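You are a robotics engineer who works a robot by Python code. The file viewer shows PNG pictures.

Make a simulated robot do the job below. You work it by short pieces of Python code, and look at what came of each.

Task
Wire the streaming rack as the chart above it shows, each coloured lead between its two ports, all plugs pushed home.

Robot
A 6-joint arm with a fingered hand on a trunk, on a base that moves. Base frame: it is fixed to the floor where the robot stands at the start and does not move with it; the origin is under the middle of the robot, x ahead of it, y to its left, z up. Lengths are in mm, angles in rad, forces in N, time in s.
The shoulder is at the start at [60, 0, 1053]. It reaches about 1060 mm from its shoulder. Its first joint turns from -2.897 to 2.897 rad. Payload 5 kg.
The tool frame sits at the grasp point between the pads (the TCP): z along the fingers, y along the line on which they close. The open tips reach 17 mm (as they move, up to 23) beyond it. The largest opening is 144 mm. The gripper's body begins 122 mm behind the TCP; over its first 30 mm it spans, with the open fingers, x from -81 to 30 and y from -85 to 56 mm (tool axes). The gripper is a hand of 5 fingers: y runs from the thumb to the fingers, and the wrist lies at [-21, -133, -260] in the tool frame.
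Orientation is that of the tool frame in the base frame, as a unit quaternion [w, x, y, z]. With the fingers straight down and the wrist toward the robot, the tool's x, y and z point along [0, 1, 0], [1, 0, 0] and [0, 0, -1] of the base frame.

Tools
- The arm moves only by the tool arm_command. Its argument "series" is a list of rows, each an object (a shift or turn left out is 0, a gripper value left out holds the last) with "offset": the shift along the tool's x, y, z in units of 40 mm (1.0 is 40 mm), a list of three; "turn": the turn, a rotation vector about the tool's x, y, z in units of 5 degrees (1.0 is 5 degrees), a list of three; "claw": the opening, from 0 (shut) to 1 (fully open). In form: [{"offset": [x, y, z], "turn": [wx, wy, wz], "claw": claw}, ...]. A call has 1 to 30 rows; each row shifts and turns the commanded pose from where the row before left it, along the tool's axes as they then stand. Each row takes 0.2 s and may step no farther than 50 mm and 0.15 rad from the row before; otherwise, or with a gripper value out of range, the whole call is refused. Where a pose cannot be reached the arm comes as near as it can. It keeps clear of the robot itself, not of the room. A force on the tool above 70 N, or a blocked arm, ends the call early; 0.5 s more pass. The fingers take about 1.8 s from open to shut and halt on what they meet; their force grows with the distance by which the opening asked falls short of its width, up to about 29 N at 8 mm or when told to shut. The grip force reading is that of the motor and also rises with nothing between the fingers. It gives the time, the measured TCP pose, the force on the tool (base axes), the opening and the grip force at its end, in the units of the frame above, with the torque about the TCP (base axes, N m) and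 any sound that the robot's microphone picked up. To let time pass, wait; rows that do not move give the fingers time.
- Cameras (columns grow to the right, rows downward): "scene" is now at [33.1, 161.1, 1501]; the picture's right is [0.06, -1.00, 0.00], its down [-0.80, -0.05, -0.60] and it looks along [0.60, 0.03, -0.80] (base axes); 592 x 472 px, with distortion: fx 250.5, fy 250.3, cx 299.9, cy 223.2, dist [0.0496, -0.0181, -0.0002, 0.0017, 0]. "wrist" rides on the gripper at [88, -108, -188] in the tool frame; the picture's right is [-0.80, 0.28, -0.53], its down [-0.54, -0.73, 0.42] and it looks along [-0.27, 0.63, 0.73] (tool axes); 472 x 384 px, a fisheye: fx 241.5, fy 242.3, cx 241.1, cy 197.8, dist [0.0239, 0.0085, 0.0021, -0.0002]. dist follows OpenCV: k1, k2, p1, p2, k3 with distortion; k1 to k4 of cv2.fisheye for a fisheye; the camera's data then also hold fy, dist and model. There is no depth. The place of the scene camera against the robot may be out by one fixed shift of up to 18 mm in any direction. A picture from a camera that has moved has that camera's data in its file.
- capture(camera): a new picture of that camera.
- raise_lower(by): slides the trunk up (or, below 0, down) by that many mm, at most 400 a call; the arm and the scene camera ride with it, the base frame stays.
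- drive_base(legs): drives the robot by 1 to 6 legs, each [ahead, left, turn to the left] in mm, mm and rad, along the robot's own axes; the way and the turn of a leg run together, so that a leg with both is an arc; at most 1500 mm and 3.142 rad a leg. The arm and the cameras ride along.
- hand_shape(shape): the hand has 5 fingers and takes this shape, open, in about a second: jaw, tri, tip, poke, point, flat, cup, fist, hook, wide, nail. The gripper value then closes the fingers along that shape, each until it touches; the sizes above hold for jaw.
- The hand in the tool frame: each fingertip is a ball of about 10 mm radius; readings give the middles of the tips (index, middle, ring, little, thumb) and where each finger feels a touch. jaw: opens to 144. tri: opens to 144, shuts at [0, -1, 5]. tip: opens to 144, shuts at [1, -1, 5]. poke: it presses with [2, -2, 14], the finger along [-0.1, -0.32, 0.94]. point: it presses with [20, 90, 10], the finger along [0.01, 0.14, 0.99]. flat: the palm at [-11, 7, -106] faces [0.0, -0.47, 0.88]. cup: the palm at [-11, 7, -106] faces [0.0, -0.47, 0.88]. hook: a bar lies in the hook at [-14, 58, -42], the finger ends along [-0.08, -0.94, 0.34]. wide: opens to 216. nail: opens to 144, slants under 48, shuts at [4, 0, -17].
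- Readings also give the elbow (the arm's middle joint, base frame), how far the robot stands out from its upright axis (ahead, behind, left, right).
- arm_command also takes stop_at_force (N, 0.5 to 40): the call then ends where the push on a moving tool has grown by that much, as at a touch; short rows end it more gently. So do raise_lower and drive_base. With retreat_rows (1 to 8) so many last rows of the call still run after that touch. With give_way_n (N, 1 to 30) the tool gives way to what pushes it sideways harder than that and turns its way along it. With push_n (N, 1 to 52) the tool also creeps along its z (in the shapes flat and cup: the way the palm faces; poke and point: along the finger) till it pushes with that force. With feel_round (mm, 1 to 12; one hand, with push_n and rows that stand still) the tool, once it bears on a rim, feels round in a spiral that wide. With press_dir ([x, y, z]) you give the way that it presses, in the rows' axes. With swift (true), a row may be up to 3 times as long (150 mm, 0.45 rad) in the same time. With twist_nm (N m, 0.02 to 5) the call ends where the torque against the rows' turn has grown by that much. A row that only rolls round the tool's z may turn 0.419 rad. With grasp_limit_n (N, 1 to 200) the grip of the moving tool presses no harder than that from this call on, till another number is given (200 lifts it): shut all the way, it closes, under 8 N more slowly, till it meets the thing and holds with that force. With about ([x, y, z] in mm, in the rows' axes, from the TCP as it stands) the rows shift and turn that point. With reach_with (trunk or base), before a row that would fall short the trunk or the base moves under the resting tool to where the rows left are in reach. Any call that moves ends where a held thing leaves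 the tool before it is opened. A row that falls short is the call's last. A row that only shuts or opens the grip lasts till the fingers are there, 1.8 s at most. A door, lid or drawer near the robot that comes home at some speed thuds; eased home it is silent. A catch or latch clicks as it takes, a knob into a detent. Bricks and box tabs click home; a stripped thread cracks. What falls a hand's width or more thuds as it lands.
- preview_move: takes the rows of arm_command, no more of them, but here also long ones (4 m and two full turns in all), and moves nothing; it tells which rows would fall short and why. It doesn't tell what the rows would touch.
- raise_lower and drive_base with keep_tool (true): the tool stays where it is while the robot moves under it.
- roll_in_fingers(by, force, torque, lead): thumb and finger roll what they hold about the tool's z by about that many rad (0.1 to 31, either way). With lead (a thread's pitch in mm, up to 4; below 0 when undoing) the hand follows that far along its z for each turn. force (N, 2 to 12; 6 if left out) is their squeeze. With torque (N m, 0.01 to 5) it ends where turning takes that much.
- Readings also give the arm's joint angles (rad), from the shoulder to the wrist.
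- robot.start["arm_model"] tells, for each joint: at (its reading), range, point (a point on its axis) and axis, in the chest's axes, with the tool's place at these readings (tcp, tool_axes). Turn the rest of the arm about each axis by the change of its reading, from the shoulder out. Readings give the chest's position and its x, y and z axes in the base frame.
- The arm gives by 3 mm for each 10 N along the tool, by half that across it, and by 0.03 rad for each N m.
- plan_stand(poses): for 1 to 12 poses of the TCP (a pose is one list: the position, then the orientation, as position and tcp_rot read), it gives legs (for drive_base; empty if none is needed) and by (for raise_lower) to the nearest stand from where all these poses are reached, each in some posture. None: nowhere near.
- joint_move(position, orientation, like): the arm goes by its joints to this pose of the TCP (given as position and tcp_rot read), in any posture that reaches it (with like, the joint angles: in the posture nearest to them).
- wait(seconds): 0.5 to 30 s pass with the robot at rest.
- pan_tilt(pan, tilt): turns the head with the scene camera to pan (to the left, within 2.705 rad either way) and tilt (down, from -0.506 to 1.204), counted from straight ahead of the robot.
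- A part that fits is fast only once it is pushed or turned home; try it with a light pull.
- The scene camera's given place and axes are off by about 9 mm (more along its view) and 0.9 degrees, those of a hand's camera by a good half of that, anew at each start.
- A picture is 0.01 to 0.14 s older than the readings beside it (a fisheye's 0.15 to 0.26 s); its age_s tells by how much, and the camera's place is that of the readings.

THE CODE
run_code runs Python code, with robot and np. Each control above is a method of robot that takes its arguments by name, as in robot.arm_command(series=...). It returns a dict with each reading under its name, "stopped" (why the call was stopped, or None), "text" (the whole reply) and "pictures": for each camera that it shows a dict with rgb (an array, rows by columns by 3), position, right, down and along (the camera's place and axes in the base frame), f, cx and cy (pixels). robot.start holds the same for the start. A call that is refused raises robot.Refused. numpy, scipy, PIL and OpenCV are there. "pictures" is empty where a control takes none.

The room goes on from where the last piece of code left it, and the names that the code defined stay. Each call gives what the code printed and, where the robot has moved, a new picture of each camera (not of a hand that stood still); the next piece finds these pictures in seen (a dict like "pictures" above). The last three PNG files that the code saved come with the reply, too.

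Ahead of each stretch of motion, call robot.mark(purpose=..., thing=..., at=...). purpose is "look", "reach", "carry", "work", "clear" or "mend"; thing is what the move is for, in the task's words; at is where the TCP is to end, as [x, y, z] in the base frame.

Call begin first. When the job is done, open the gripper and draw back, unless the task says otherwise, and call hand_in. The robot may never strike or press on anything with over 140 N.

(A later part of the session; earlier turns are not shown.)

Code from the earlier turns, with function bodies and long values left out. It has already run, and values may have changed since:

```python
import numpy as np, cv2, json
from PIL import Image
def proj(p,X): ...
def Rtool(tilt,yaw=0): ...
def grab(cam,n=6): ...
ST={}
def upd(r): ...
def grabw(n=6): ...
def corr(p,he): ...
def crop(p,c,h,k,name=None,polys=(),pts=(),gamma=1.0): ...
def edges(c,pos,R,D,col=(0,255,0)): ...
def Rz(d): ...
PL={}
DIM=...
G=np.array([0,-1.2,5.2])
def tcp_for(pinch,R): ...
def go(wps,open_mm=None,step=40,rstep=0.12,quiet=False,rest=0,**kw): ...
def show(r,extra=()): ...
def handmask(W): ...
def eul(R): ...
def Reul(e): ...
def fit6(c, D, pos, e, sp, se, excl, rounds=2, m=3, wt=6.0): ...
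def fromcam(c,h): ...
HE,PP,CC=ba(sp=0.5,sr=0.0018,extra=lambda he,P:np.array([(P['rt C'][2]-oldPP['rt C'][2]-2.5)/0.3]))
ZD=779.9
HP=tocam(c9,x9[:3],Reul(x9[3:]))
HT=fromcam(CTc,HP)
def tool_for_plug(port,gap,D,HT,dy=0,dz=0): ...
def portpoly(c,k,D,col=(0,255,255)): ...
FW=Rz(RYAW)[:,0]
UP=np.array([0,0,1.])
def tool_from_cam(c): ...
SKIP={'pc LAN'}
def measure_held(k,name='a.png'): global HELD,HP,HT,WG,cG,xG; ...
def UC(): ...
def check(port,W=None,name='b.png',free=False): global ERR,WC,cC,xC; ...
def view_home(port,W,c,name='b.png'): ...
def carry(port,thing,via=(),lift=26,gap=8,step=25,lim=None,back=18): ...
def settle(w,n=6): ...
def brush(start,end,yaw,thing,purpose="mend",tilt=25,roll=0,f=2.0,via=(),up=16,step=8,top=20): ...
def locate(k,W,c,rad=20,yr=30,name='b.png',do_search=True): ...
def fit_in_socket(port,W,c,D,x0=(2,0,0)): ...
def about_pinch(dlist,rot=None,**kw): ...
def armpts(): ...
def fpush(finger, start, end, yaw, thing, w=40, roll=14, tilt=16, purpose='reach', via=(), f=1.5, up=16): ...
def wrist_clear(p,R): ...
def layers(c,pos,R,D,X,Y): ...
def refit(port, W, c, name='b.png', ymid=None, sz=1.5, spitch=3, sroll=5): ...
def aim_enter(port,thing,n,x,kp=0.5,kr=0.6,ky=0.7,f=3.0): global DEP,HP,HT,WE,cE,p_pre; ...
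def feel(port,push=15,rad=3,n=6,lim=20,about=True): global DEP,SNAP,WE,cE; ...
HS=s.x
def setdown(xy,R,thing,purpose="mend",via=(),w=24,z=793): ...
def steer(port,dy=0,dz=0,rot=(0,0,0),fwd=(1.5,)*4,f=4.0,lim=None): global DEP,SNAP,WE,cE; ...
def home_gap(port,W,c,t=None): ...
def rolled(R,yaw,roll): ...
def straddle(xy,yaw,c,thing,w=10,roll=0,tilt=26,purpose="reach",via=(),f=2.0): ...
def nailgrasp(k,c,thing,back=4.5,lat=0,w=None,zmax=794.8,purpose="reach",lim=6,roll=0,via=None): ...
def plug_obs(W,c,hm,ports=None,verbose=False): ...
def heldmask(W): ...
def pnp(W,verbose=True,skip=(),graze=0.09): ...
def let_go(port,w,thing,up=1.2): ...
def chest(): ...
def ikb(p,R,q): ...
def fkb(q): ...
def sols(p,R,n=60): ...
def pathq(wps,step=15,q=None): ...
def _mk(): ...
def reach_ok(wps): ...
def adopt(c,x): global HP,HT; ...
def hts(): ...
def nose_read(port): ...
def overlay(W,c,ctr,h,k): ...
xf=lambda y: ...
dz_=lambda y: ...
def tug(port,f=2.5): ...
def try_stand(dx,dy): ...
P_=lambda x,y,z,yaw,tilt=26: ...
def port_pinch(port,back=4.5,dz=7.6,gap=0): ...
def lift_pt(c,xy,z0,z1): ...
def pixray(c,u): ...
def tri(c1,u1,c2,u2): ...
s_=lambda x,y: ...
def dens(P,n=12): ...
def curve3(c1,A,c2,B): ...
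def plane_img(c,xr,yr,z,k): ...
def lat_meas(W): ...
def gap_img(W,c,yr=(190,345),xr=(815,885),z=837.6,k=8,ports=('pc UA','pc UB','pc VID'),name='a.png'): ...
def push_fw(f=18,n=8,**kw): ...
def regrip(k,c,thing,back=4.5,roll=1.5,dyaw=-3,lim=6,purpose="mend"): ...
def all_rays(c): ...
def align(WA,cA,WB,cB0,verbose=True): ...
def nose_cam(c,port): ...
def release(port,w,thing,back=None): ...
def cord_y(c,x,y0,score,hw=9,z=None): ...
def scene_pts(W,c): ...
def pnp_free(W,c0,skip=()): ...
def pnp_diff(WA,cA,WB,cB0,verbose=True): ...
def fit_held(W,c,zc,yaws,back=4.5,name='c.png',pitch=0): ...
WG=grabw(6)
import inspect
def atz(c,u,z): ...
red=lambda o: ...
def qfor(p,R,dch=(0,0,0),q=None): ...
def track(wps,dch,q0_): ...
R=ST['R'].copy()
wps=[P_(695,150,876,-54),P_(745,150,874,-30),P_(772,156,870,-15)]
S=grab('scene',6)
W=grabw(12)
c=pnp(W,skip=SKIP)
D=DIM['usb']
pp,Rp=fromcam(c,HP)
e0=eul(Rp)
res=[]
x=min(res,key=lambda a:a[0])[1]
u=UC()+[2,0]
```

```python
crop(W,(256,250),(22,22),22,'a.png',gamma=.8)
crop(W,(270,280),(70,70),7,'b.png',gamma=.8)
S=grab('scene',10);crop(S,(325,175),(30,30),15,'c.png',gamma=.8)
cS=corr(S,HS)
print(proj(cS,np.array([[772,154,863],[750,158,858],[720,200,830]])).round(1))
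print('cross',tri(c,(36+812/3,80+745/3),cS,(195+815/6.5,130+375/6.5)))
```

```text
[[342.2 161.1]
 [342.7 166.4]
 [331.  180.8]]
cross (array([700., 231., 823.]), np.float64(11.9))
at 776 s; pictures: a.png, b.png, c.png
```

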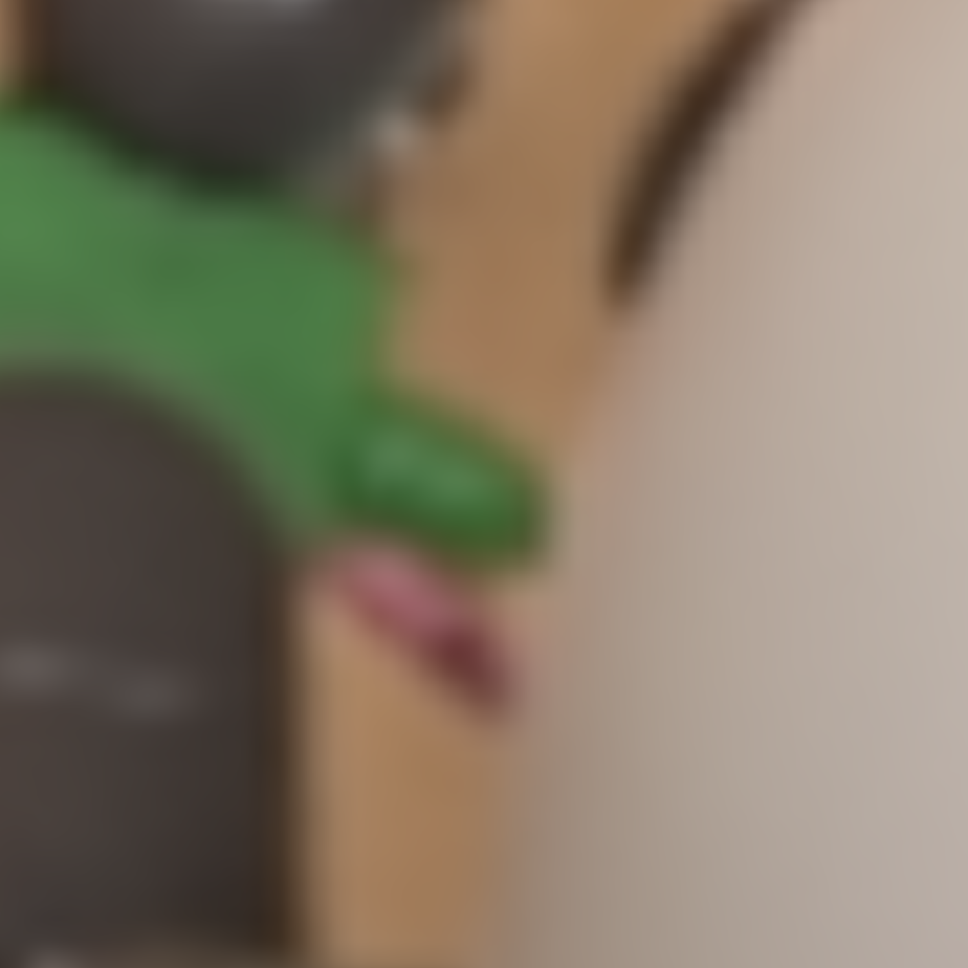

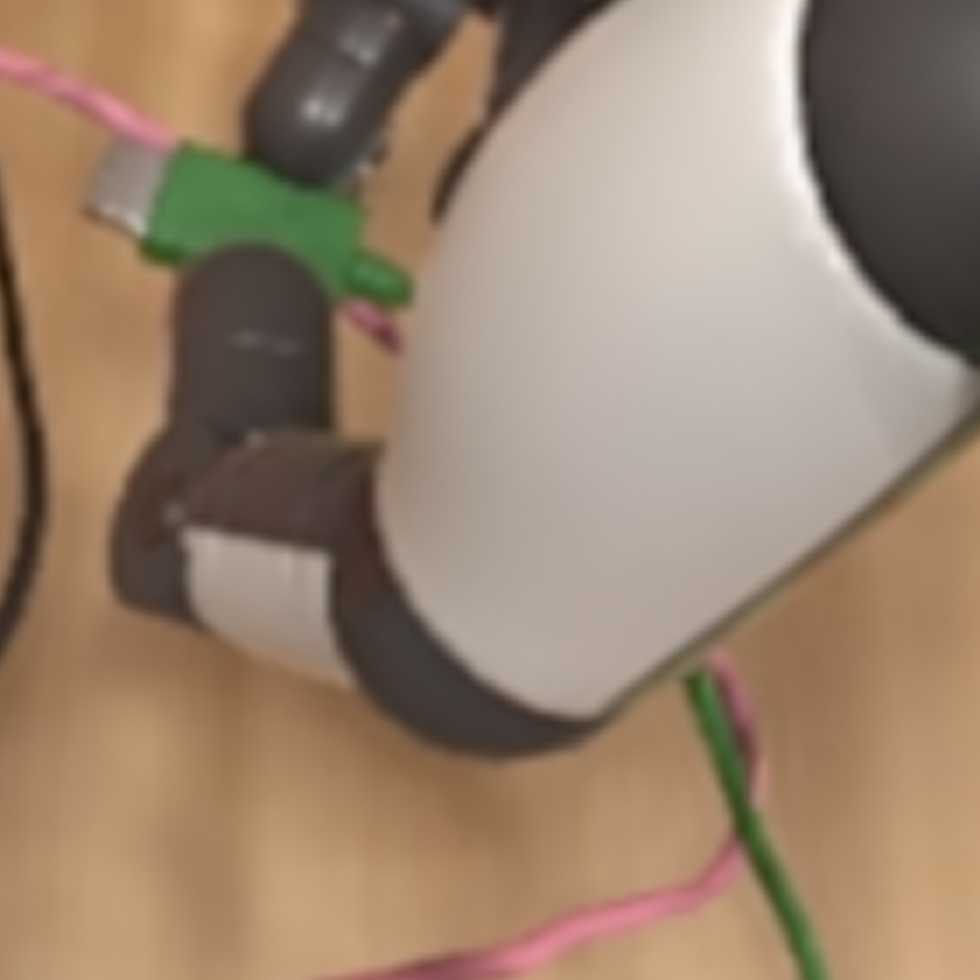

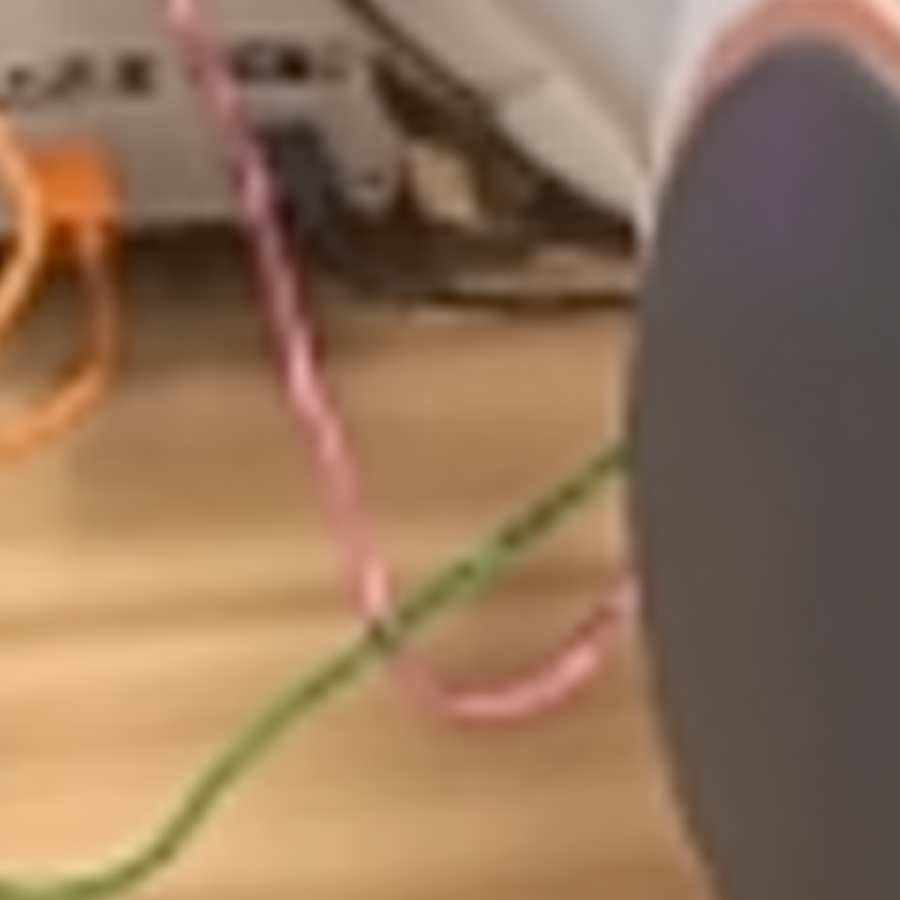

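```python
Wp,cp=W,c
xm=np.r_[x[:3],e0[0]-1,9,-5];adopt(c,xm)
p,R=tool_for_plug('mx USB',28,D,HT)
print('full comp',(p+R@G).round(1),eul(R@Rtool(26,0).T).round(1))
wps=[P_(790,158,858,-8,tilt=25),P_(808,158.5,844,-3,tilt=23)]
if reach_ok(wps):
    robot.mark(purpose="carry",thing="green lead",at=wps[-1][0].round().tolist())
    go(wps,open_mm=0,step=10,rstep=.08,rest=3,grasp_limit_n=9);print(hts())
W=grabw(10);c=pnp(W,skip=SKIP|{'mx USB'})
pp,Rp=fromcam(c,HP);e0=eul(Rp);print('rigid',pp.round(1),e0.round(1))
res=[]
for pit in (-10,0,10):
    x,e,_=fit6(c,D,pp,[e0[0],e0[1]+pit,e0[2]],[2,2,1],[4,12,6],handmask(W));res.append((e,x));print(pit,x.round(1),round(e,1))
x=min(res,key=lambda a:a[0])[1]
Image.fromarray(np.vstack([np.hstack([crop(Wp,u,(30,18),11,gamma=.7),crop(W,u,(30,18),11,gamma=.7)]),np.hstack([crop(W,u,(30,18),11,gamma=.7,polys=edges(c,pp,Rp,D)),crop(W,u,(30,18),11,gamma=.7,polys=edges(c,x[:3],Reul(x[3:]),D))])])).save('a.png')
```

```text
full comp [820.2 155.8 841.7] [-1.8 -8.9  4.3]
ik err 0.0 margins [2.8  1.7  0.97 1.65 1.48 1.08] end [-0.03  0.36  0.    1.56 -1.15  1.24  1.81]
t 777.8 pinch [806.9 159.2 845.3] tilt 22.9 yaw -3.2 roll -0.3 F [0.1, -0.1, -0.1] open 9.7 gf 3.9 tips [3.9, 16.2, -14.5] [3.5, -16.3, -17.8] stop None
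    mean force: [0.02, 0.29, 0.1]
    touch: [[-0.4, 7.6, -7.7], -, -, -, [-1.8, -7.8, -7.9]]
[np.float64(6.7), np.float64(6.3)]
pnp n 9 shift px [2.57 0.66] d [-1.7 -0.5  0.3] [-0.3 -0.6 -0.7] rms 0.25
rigid [812.9 159.7 837.5] [ 0.5  5.6 -4.3]
-10 [813.6 159.9 836.1  -4.9  10.5  -4.8] 4.6
0 [813.6 160.  836.3  -4.9  10.7  -4.7] 4.6
10 [813.6 160.  836.3  -4.8  10.8  -4.8] 4.6
at 778 s; pictures: scene, wrist, a.png
```

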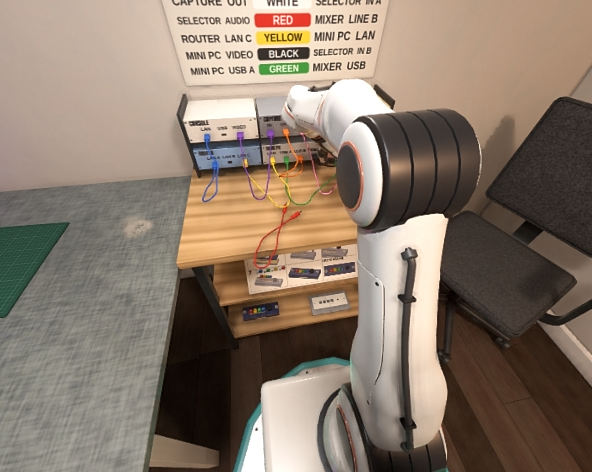

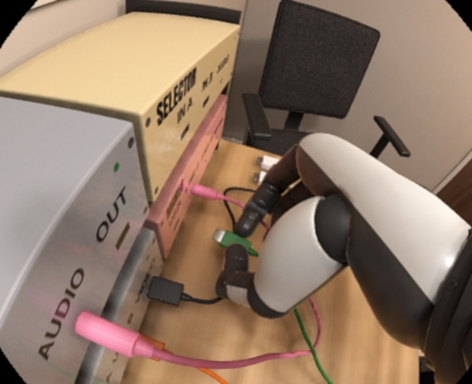

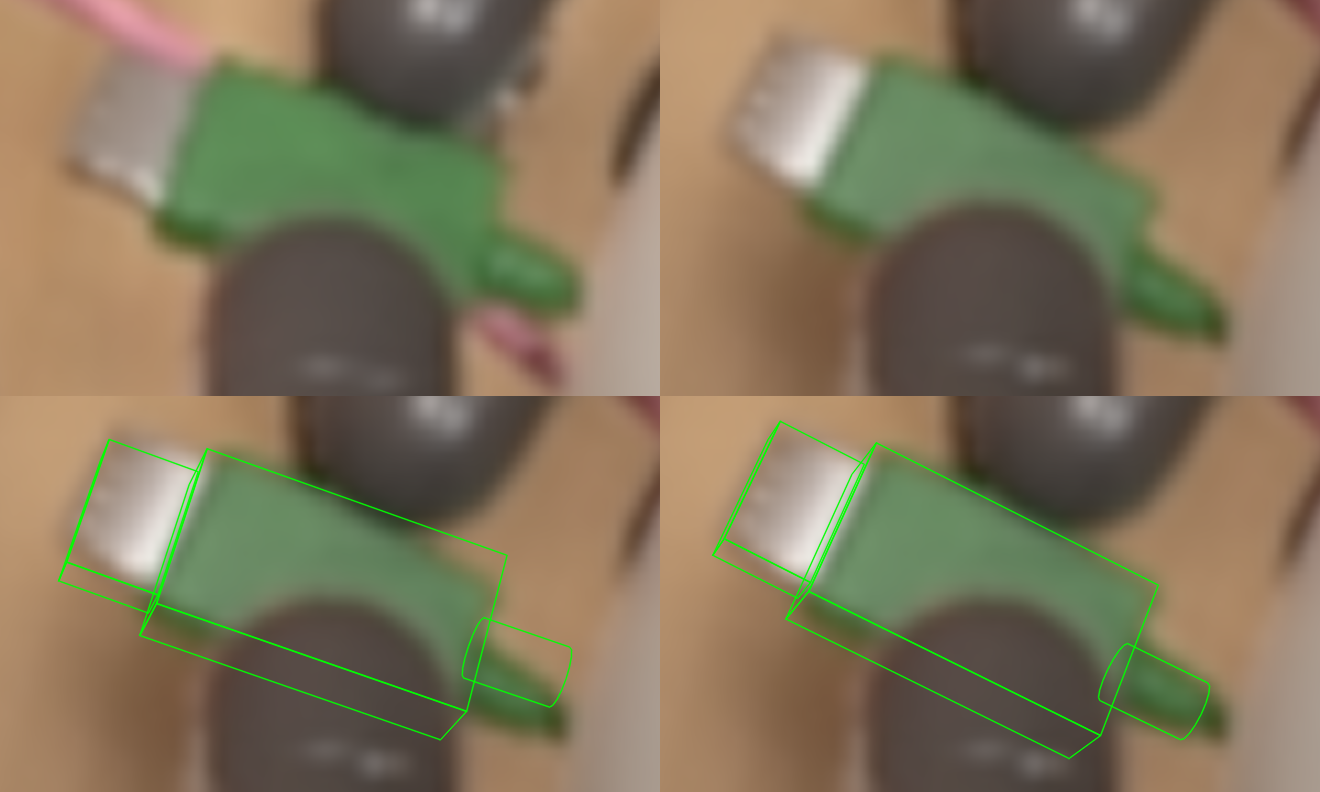

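```python
R=Rtool(26,-9)
wps=[(tcp_for([796,164,822],R),R),(tcp_for([788,167,806],R),R)]
if reach_ok(wps):
    robot.mark(purpose="mend",thing="green lead",at=tcp_for([788,167,795],R).round().tolist())
    go(wps,step=12,rstep=.08,rest=1);print(hts())
    r=go([(tcp_for([788,167,793.5],R),R)],step=3,stop_at_force=2.2);print(hts())
W=grabw(6);c=pnp(W,skip=SKIP)
crop(W,(236,250),(100,80),6,'a.png',gamma=.7)
```

```text
ik err 0.0 margins [2.79 1.7  0.89 1.64 1.63 0.94] end [-0.07  0.36  0.    1.68 -1.22  1.23  2.06]
t 779.3 pinch [789.1 166.6 806.4] tilt 26.1 yaw -9.0 roll 0.0 F [1.0, 0.0, 0.6] open 9.8 gf 3.7 tips [3.9, 16.2, -14.5] [3.5, -16.3, -17.8] stop None
    touch: [[0.0, 8.0, -9.0], -, -, -, [-0.3, -7.6, -7.3]]
[np.float64(8.1), np.float64(6.4)]
t 781.0 pinch [787.  167.1 796.4] tilt 26.0 yaw -9.0 roll -0.1 F [0.6, 0.3, 0.8] open 8.8 gf 6.0 tips [3.8, 14.5, -15.4] [3.5, -16.3, -17.8] stop stopped in row 6: the force on the tool changed by as much as was asked; the commanded pose now lies on the row's line, as far along as the tool got
    touch: [[-0.2, 7.6, -7.2], -, -, -, [-0.8, -7.9, -9.0]]
    stopped in row 6: the force on the tool changed by as much as was asked; the commanded pose now lies on the row's line, as far along as the tool got
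[np.float64(6.4), np.float64(7.7)]
pnp n 11 shift px [-0.1   1.71] d [ 0.5 -0.7 -0.5] [ 0.4 -2.6  1.9] rms 0.2
at 781 s; pictures: scene, wrist, a.png
```

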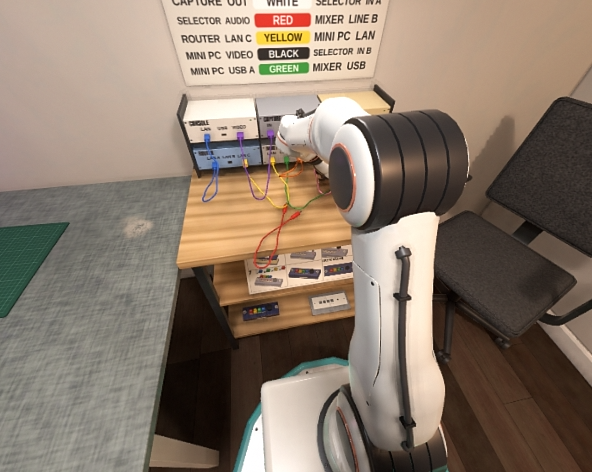

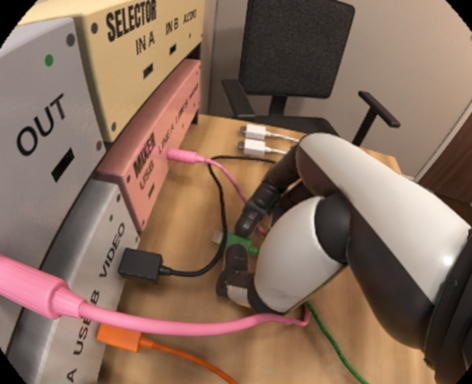

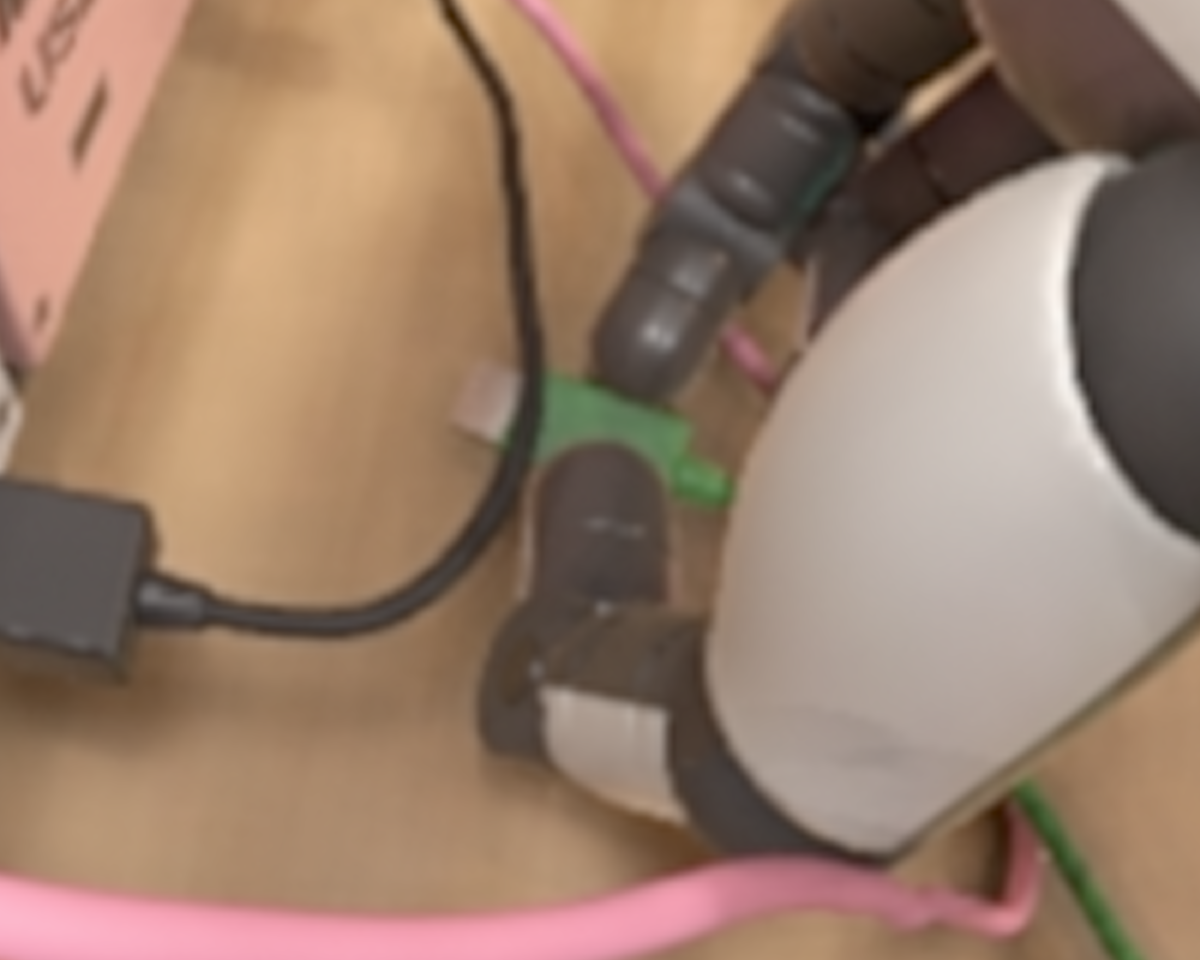

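```python
r=upd(robot.arm_command(series=[{'claw':20/144}]));show(r)
WH=grabw(6);cH=pnp(WH,skip=SKIP)
pt,Rt=tool_from_cam(cH);g=pt+Rt@G;print(g.round(1))
PL['g2']={'pos':np.r_[g[:2]+[5,-1],ZD+4],'yaw':-9.}
locate('g2',WH,cH,do_search=False)
```

```text
t 782.3 pinch [787.1 167.1 796.4] tilt 26.0 yaw -9.1 roll 0.0 F [-0.2, 0.1, 0.7] open 21.8 gf 0.0 tips [4.4, 21.6, -15.8] [2.1, -21.4, -18.1] stop None
    mean force: [0.16, 0.26, 0.47]
pnp n 9 shift px [-0.66  1.81] d [ 0.8 -1.2 -0.4] [-0.4 -2.   1. ] rms 0.14
[788.9 166.8 797.2]
g2 [794.6 169.8 783.9  -7.5] moved [0.2 1.1 0.  1.5] rms 6.2
at 782 s; pictures: scene, wrist, b.png
```

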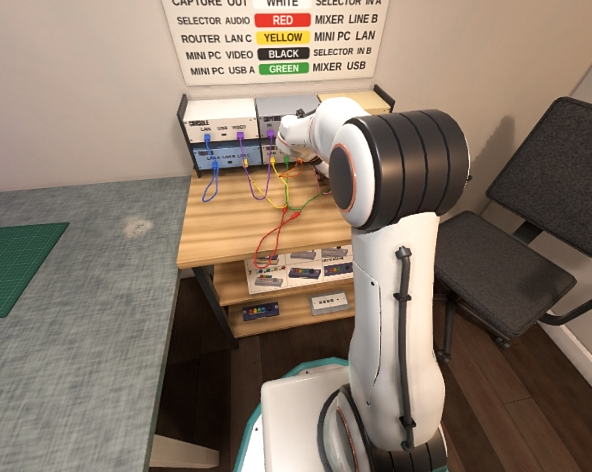

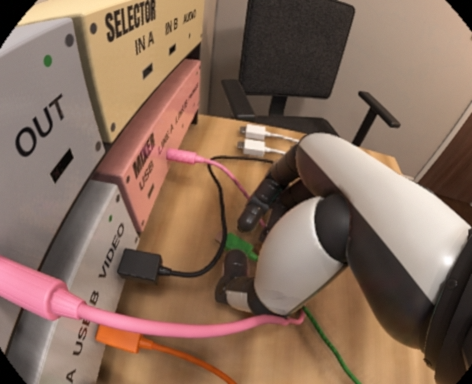

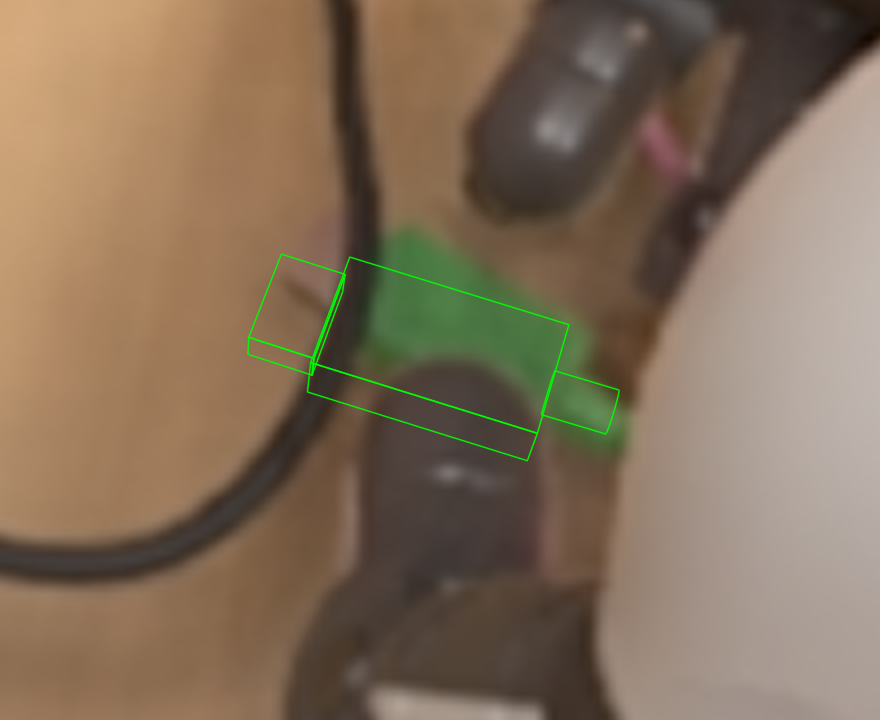

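```python
hm=handmask(WH);hm2=hm.copy()
dark=(WH['rgb'].max(2)<75);from scipy.ndimage import binary_dilation
hm2|=binary_dilation(dark,iterations=1)
res=[]
for yw in (-15,-22,-30):
    for d in ((790,166),(791,168)):
        x,e,_=fit6(cH,D,np.r_[d,ZD+4],[yw,0,0],[3,3,.05],[6,.1,.1],hm2);res.append((e,x))
res.sort(key=lambda a:a[0]);print([(round(e,1),x.round(1).tolist()) for e,x in res[:3]])
x=res[0][1];x2,e2,_=fit6(cH,D,x[:3],x[3:],[2,2,1.5],[5,6,6],hm2);print(x2.round(1),round(e2,1))
u=UC()+[2,3]
Image.fromarray(np.hstack([crop(WH,u,(28,24),11,gamma=.7,polys=edges(cH,x[:3],Reul(x[3:]),D)),crop(WH,u,(28,24),11,gamma=.7,polys=edges(cH,x2[:3],Reul(x2[3:]),D))])).save('a.png')
```

```text
[(np.float64(2.6), [792.8, 169.0, 783.9, -29.8, -0.0, -0.0]), (np.float64(2.6), [792.8, 169.0, 783.9, -29.7, -0.0, -0.0]), (np.float64(2.6), [792.8, 168.9, 783.9, -29.5, -0.0, -0.0])]
[793.1 168.6 783.5 -32.   -4.1  -2.7] 2.5
at 782 s; pictures: a.png
```

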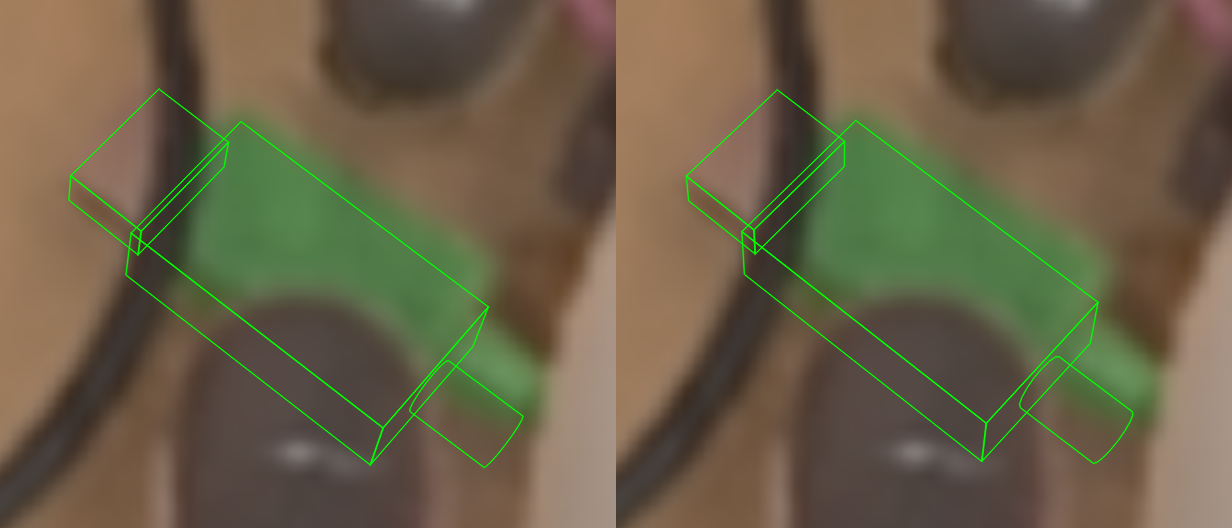

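```python
def px(a): return u-[28,24]+np.array(a)/11
def atz(c,u_,z):
    o,d=pixray(c,np.array(u_,float));return (o+d*(z-o[2])/d[2])
a=atz(cH,px((240,106)),ZD+8);b=atz(cH,px((500,262)),ZD+8);print(a.round(1),b.round(1),np.linalg.norm(a-b).round(1),np.degrees(np.arctan2(*(a-b)[[1,0]])).round(1))
yw=np.degrees(np.arctan2(*(a-b)[[1,0]]));pos=(a+b)/2+Rz(yw)[:,1]*7.5;pos[2]=ZD+4;print(pos.round(1))
x,e,_=fit6(cH,D,pos,[yw,0,0],[1,1,.05],[2,.1,.1],hm);print(x.round(1),e)
Image.fromarray(np.hstack([crop(WH,u,(28,24),11,gamma=.7,polys=edges(cH,pos,Rz(yw),D)),crop(WH,u,(28,24),11,gamma=.7,polys=edges(cH,x[:3],Reul(x[3:]),D))])).save('a.png')
```

```text
[801.3 154.2 787.9] [776.6 164.9 787.9] 26.9 -23.4
[791.9 166.4 783.9]
[791.5 168.2 783.9 -14.5   0.    0. ] 7.26465224388007
at 782 s; pictures: a.png
```

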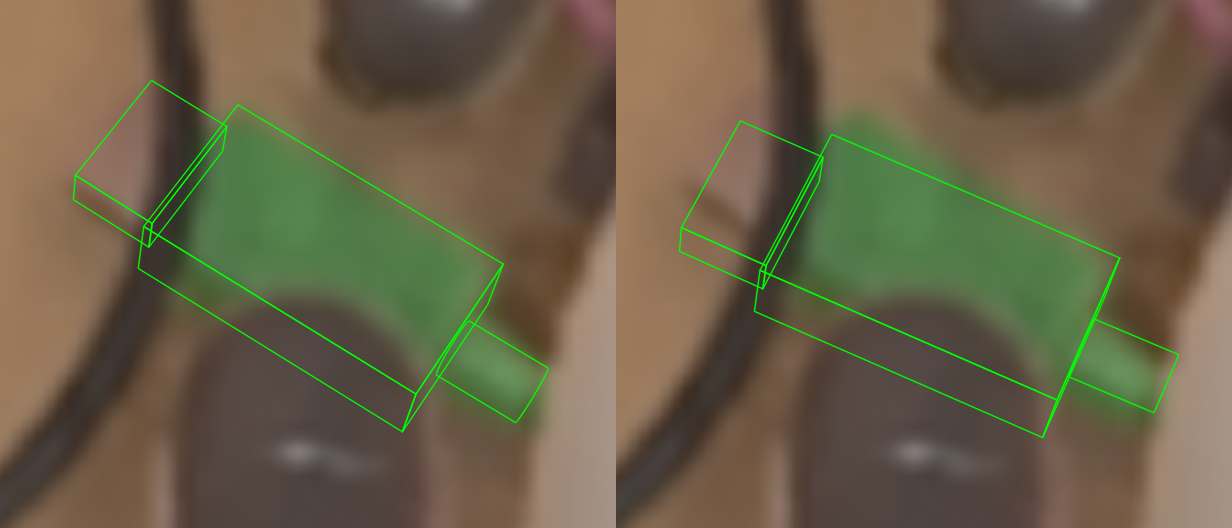

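```python
PL['g2']={'pos':np.r_[791.9,166.9,ZD+4],'yaw':-23.4}
regrip('g2',cH,"green lead",back=5.3,roll=1.0,dyaw=2.0,lim=7.5)
```

```text
t 784.8 pinch [785.2 168.6 792.5] tilt 25.8 yaw -21.2 roll -1.0 F [1.3, -0.3, 1.1] open 20.2 gf 0.1 tips [4.5, 19.9, -16.2] [2.6, -22.1, -17.9] stop stopped in row 10: the force on the tool changed by as much as was asked; the commanded pose now lies on the row's line, as far along as the tool got
    stopped in row 10: the force on the tool changed by as much as was asked; the commanded pose now lies on the row's line, as far along as the tool got
t 787.5 pinch [786.1 169.4 791.5] tilt 25.8 yaw -21.2 roll -1.0 F [0.0, -0.7, 2.4] open 12.1 gf 7.9 tips [5.1, 15.3, -15.6] [2.5, -17.4, -18.5] stop None
    mean force: [0.37, -1.28, 3.59]
    torque: [-0.06, 0.03, 0.02]
    touch: [[3.1, 8.8, -13.8], -, -, -, [1.5, -8.5, -16.5]]
   index [784.3 160.3 788.2]
   thumb [788.1 177.4 790.2]
pnp n 8 shift px [0.3  2.13] d [ 0.3 -1.6 -0.3] [ 0.1 -2.   0.7] rms 0.14
held [790.5 167.5 783.9 -18.9   0.    0. ] rms 7.7 in tool [ 3.1  0.4 -8.6] yaw vs hand 2.2
[np.float64(13.8), np.float64(15.5)]
at 787 s; pictures: scene, wrist, c.png
```

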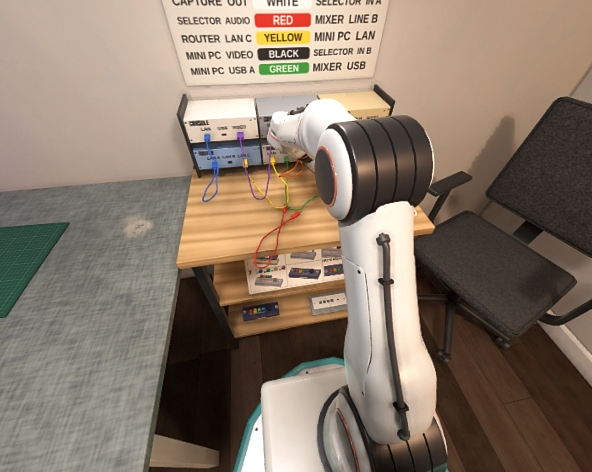

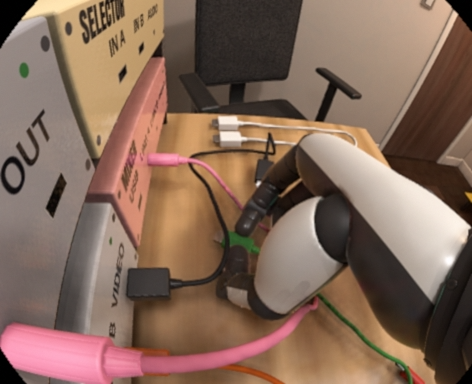

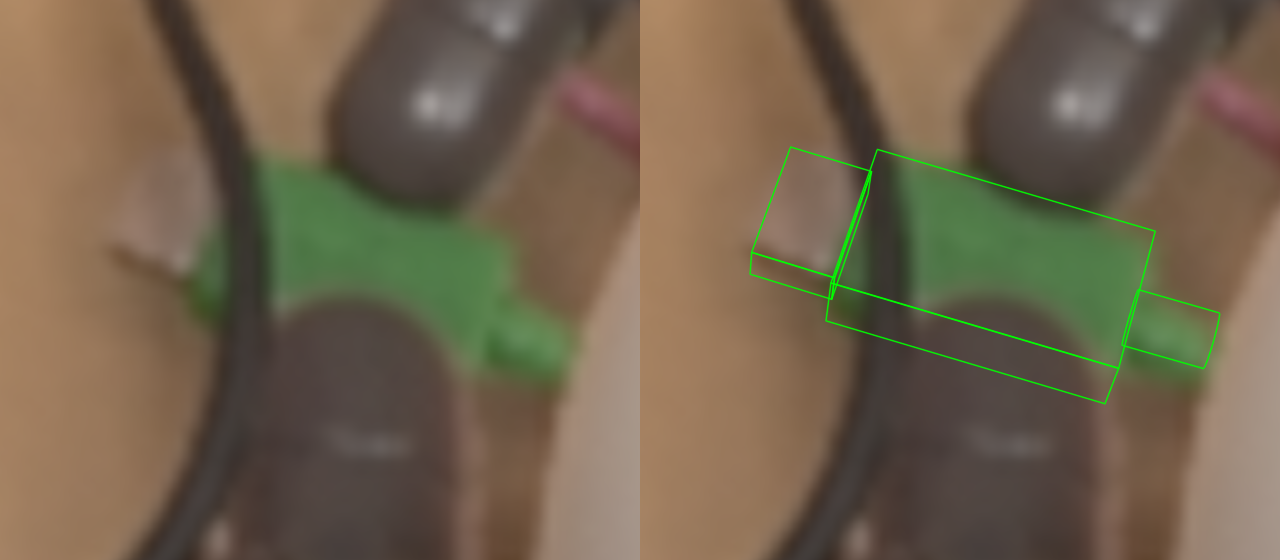

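```python
R=ST['R'].copy()
p,Rf=tool_for_plug('mx USB',26,D,HT)
wps=[(tcp_for([784,170,797],R),R),(tcp_for([768,174,802],R),R),P_(765,170,822,-14),P_(772,163,842,-6),(p+UP*1.5,Rf)]
if reach_ok(wps):
    robot.mark(purpose="carry",thing="green lead",at=wps[-1][0].round().tolist())
    go(wps,step=10,rstep=.07,rest=2);print(hts())
    check('mx USB')
```

```text
ik err 0.0 margins [2.76 1.65 0.87 1.63 1.42 0.88] end [-0.02  0.36  0.    1.57 -1.13  1.15  1.86]
t 790.5 pinch [821.2 156.3 841.3] tilt 25.8 yaw -1.6 roll -0.6 F [0.3, 0.4, 0.0] open 11.8 gf 7.5 tips [3.6, 15.5, -15.7] [2.5, -17.4, -18.5] stop None
    mean force: [0.35, 0.32, -0.48]
    touch: [[3.7, 7.3, -15.4], -, -, -, [1.3, -9.6, -16.1]]
[np.float64(15.5), np.float64(15.0)]
pnp n 3 shift px [1.39 0.09] d [-1.2  0.3 -1.1] [-0.3 -1.  -0.6] rms 0.4
nose rigid [-26.1  -1.   -0. ] [-0.3 -0.2 -0.2]  refit [-26.3  -1.6   0.1] [-3.6  0.  -0.5] rms 4.5
at 791 s; pictures: scene, wrist, b.png
```

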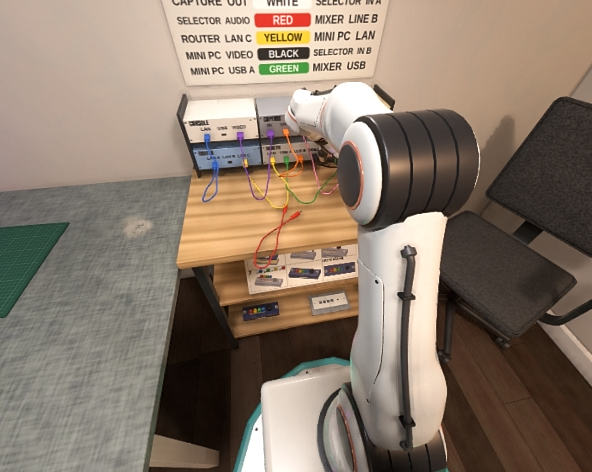

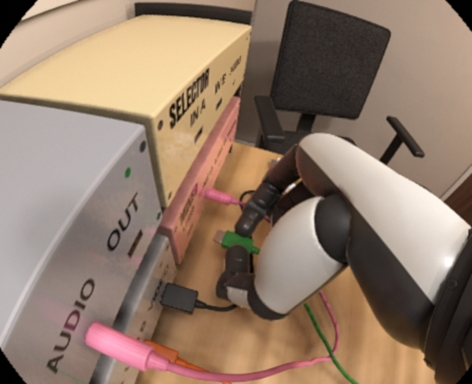

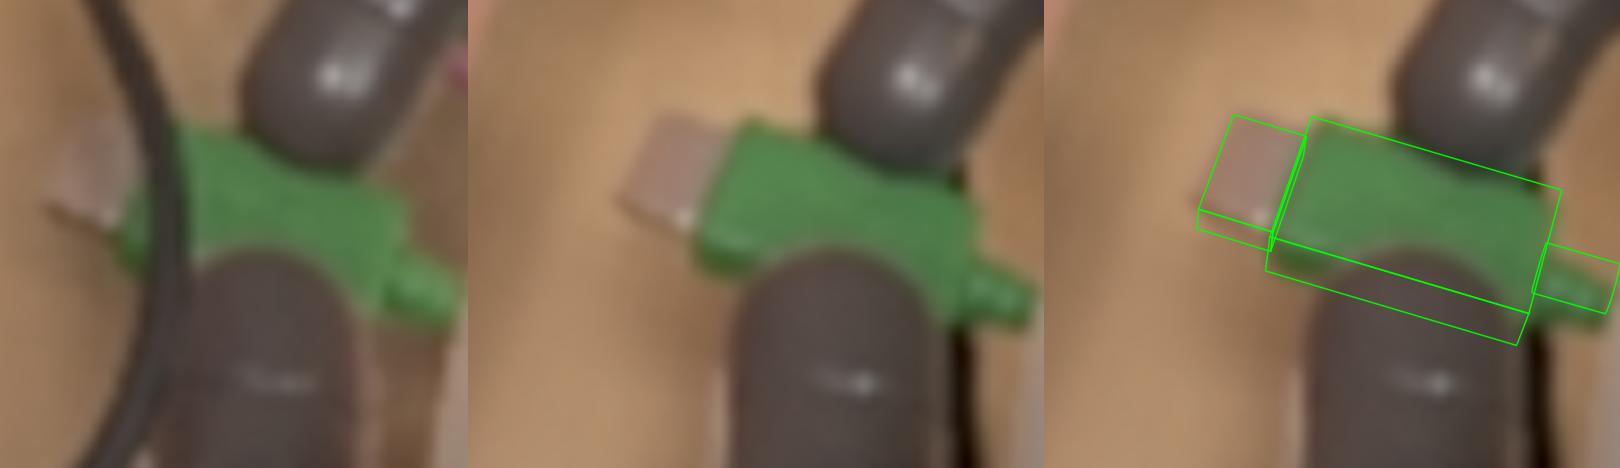

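```python
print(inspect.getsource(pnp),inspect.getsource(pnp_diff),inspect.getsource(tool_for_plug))
WC=grabw(10);cC=pnp(WC,skip=SKIP);cC2=pnp(WC,skip=SKIP|{'mx USB'});cC3=align(Wp,cp,WC,corr(WC,HE))
pp,Rp=fromcam(cC,HP);e0=eul(Rp)
xC,e,_=fit6(cC,D,pp,e0,[2,2,.2],[4,.5,.5],handmask(WC));print(xC.round(1),round(e,1))
x2,e,_=fit6(cC,D,pp,e0,[2,2,.8],[4,8,6],handmask(WC));print(x2.round(1),round(e,1))
adopt(cC,xC)
for c_ in (cC,cC2,cC3): print(nose_cam(c_,'mx USB').round(1))
print(nose_read('mx USB').round(1))
uu=proj(cC,np.array([PP['mx USB']]))[0]
Image.fromarray(np.hstack([crop(WC,(uu+UC())/2,(44,30),8,gamma=.7),crop(WC,(uu+UC())/2,(44,30),8,gamma=.7,polys=edges(cC,xC[:3],Reul(xC[3:]),D)+portpoly(cC,'mx USB',D))])).save('a.png')
```

```text
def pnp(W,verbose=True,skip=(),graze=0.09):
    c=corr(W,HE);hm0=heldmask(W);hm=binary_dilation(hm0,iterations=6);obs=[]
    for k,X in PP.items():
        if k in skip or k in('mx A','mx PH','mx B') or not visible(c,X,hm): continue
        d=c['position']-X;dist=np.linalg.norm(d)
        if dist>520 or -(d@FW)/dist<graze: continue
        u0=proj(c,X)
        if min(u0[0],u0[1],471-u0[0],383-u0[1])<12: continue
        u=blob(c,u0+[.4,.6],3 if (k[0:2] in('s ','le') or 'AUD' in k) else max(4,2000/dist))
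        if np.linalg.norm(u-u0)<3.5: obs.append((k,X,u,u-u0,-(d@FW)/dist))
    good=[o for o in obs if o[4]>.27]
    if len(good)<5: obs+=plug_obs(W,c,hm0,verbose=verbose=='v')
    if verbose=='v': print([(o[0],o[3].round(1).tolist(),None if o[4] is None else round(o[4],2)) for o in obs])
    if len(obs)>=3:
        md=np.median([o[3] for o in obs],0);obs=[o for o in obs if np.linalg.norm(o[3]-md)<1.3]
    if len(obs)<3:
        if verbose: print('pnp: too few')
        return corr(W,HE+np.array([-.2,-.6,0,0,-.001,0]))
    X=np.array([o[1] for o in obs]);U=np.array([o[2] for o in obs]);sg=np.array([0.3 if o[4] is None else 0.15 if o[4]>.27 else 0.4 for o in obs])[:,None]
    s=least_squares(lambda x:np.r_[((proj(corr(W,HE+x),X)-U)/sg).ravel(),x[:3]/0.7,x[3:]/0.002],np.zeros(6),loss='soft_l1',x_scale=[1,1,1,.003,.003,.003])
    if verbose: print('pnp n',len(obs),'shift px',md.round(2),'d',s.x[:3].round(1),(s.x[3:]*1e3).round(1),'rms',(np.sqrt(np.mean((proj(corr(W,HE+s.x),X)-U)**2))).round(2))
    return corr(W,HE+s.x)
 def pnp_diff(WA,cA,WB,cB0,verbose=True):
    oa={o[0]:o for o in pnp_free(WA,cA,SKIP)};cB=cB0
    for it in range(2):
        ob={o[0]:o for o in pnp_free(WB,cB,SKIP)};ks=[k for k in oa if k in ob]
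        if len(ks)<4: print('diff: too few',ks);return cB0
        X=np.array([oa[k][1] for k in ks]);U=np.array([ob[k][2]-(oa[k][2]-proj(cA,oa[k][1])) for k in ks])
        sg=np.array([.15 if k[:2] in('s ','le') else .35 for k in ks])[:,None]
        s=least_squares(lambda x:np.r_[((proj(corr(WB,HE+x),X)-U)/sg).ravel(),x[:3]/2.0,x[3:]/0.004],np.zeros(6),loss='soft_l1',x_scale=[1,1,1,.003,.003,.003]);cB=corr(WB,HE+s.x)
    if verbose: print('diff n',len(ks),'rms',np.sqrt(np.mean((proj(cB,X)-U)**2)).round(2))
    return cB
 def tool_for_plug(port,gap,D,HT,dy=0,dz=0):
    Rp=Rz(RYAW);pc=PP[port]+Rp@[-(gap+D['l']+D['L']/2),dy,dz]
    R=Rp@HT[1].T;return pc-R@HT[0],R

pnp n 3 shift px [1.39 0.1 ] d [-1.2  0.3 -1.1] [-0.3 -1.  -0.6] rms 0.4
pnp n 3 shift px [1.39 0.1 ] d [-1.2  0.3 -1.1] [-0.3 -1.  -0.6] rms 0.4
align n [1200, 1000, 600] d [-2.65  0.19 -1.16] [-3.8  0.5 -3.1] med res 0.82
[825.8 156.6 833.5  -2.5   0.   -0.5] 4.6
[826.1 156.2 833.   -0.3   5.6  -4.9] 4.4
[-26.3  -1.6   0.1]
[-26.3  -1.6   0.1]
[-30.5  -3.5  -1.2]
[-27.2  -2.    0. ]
at 791 s; pictures: a.png
```

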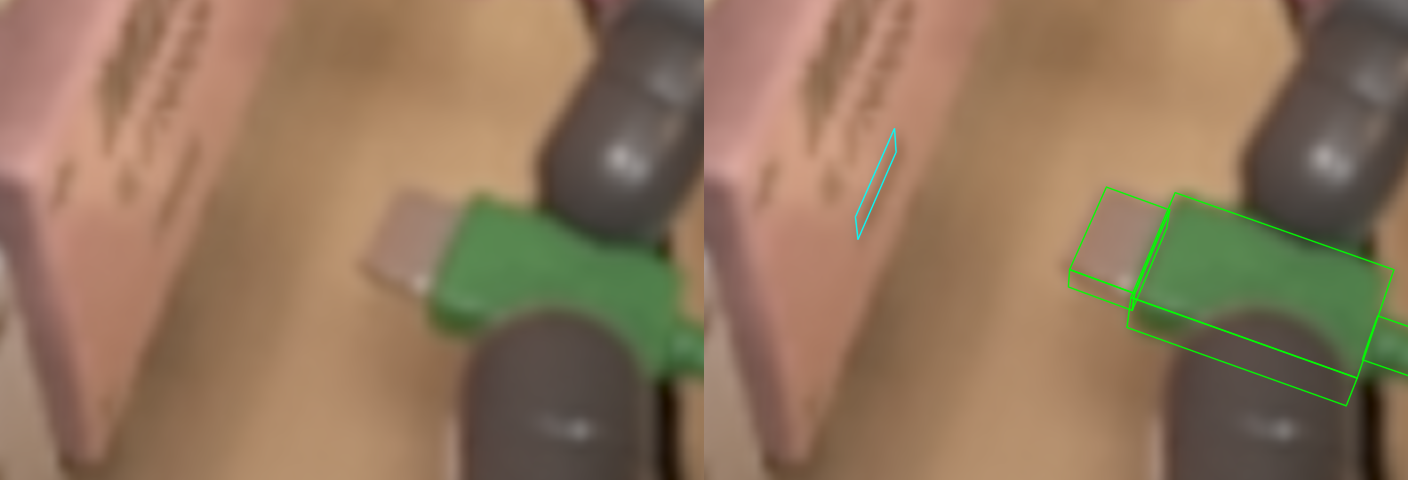

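```python
xm=xC.copy();xm[3]+=0.7;xm[4]=1.5;adopt(cC,xm);print(nose_cam(cC,'mx USB').round(1))
robot.mark(purpose="work",thing="green lead into mixer USB",at=(ST['p']+FW*22).round().tolist())
steer('mx USB',dy=1.3,dz=-0.6,rot=(2.6,-2.2,-0.5),fwd=(4,5,5,5,3,.01,.01,.01),f=3)
print(nose_read('mx USB').round(1),hts())
WE=grabw(8);cB=pnp_diff(WC,cC,WE,corr(WE,HE));print('diff',nose_cam(cB,'mx USB').round(1))
cB2=align(WC,cC,WE,corr(WE,HE));print('align',nose_cam(cB2,'mx USB').round(1))
pp,Rp=fromcam(cB,HP);xE,e,_=fit6(cB,D,pp,eul(Rp),[2,2,.2],[4,.5,.5],handmask(WE));print((xE-np.r_[pp,eul(Rp)]).round(1),eul(Rp).round(1),round(e,1))
Image.fromarray(np.hstack([crop(WE,UC()-[12,0],(36,26),9,gamma=.7),crop(WE,UC()-[12,0],(36,26),9,gamma=.7,polys=edges(cB,pp,Rp,D)+portpoly(cB,'mx USB',D))])).save('a.png')
```

```text
[-26.3  -1.3   0.6]
t 792.3 pinch [842.2 157.  842.4] tilt 23.8 yaw 0.9 roll -0.3 F [-1.9, 0.8, 0.1] open 11.8 gf 8.1 tips [3.6, 15.5, -15.7] [2.5, -17.4, -18.5] stop None
    mean force: [-1.04, 0.65, 1.01]
    torque: [-0.09, -0.02, -0.03]
    touch: [[4.0, 6.9, -14.8], -, -, -, [2.3, -8.8, -16.5]]
nose [-4.5 -1.4  0.4] snap False
[-6.5 -0.4  0.9] [np.float64(15.1), np.float64(15.8)]
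diff n 7 rms 0.47
diff [-5.3 -1.2  0.5]
align n [1200, 1000, 600] d [-0.58  0.33  1.31] [1.2 1.  0.5] med res 0.52
align [-5.5 -0.3  1.1]
[ 0.2  0.2  0.  -0.9  0.2 -0.1] [ 0.6 -0.4 -1.1] 3.6
at 792 s; pictures: scene, wrist, b.png, a.png
```

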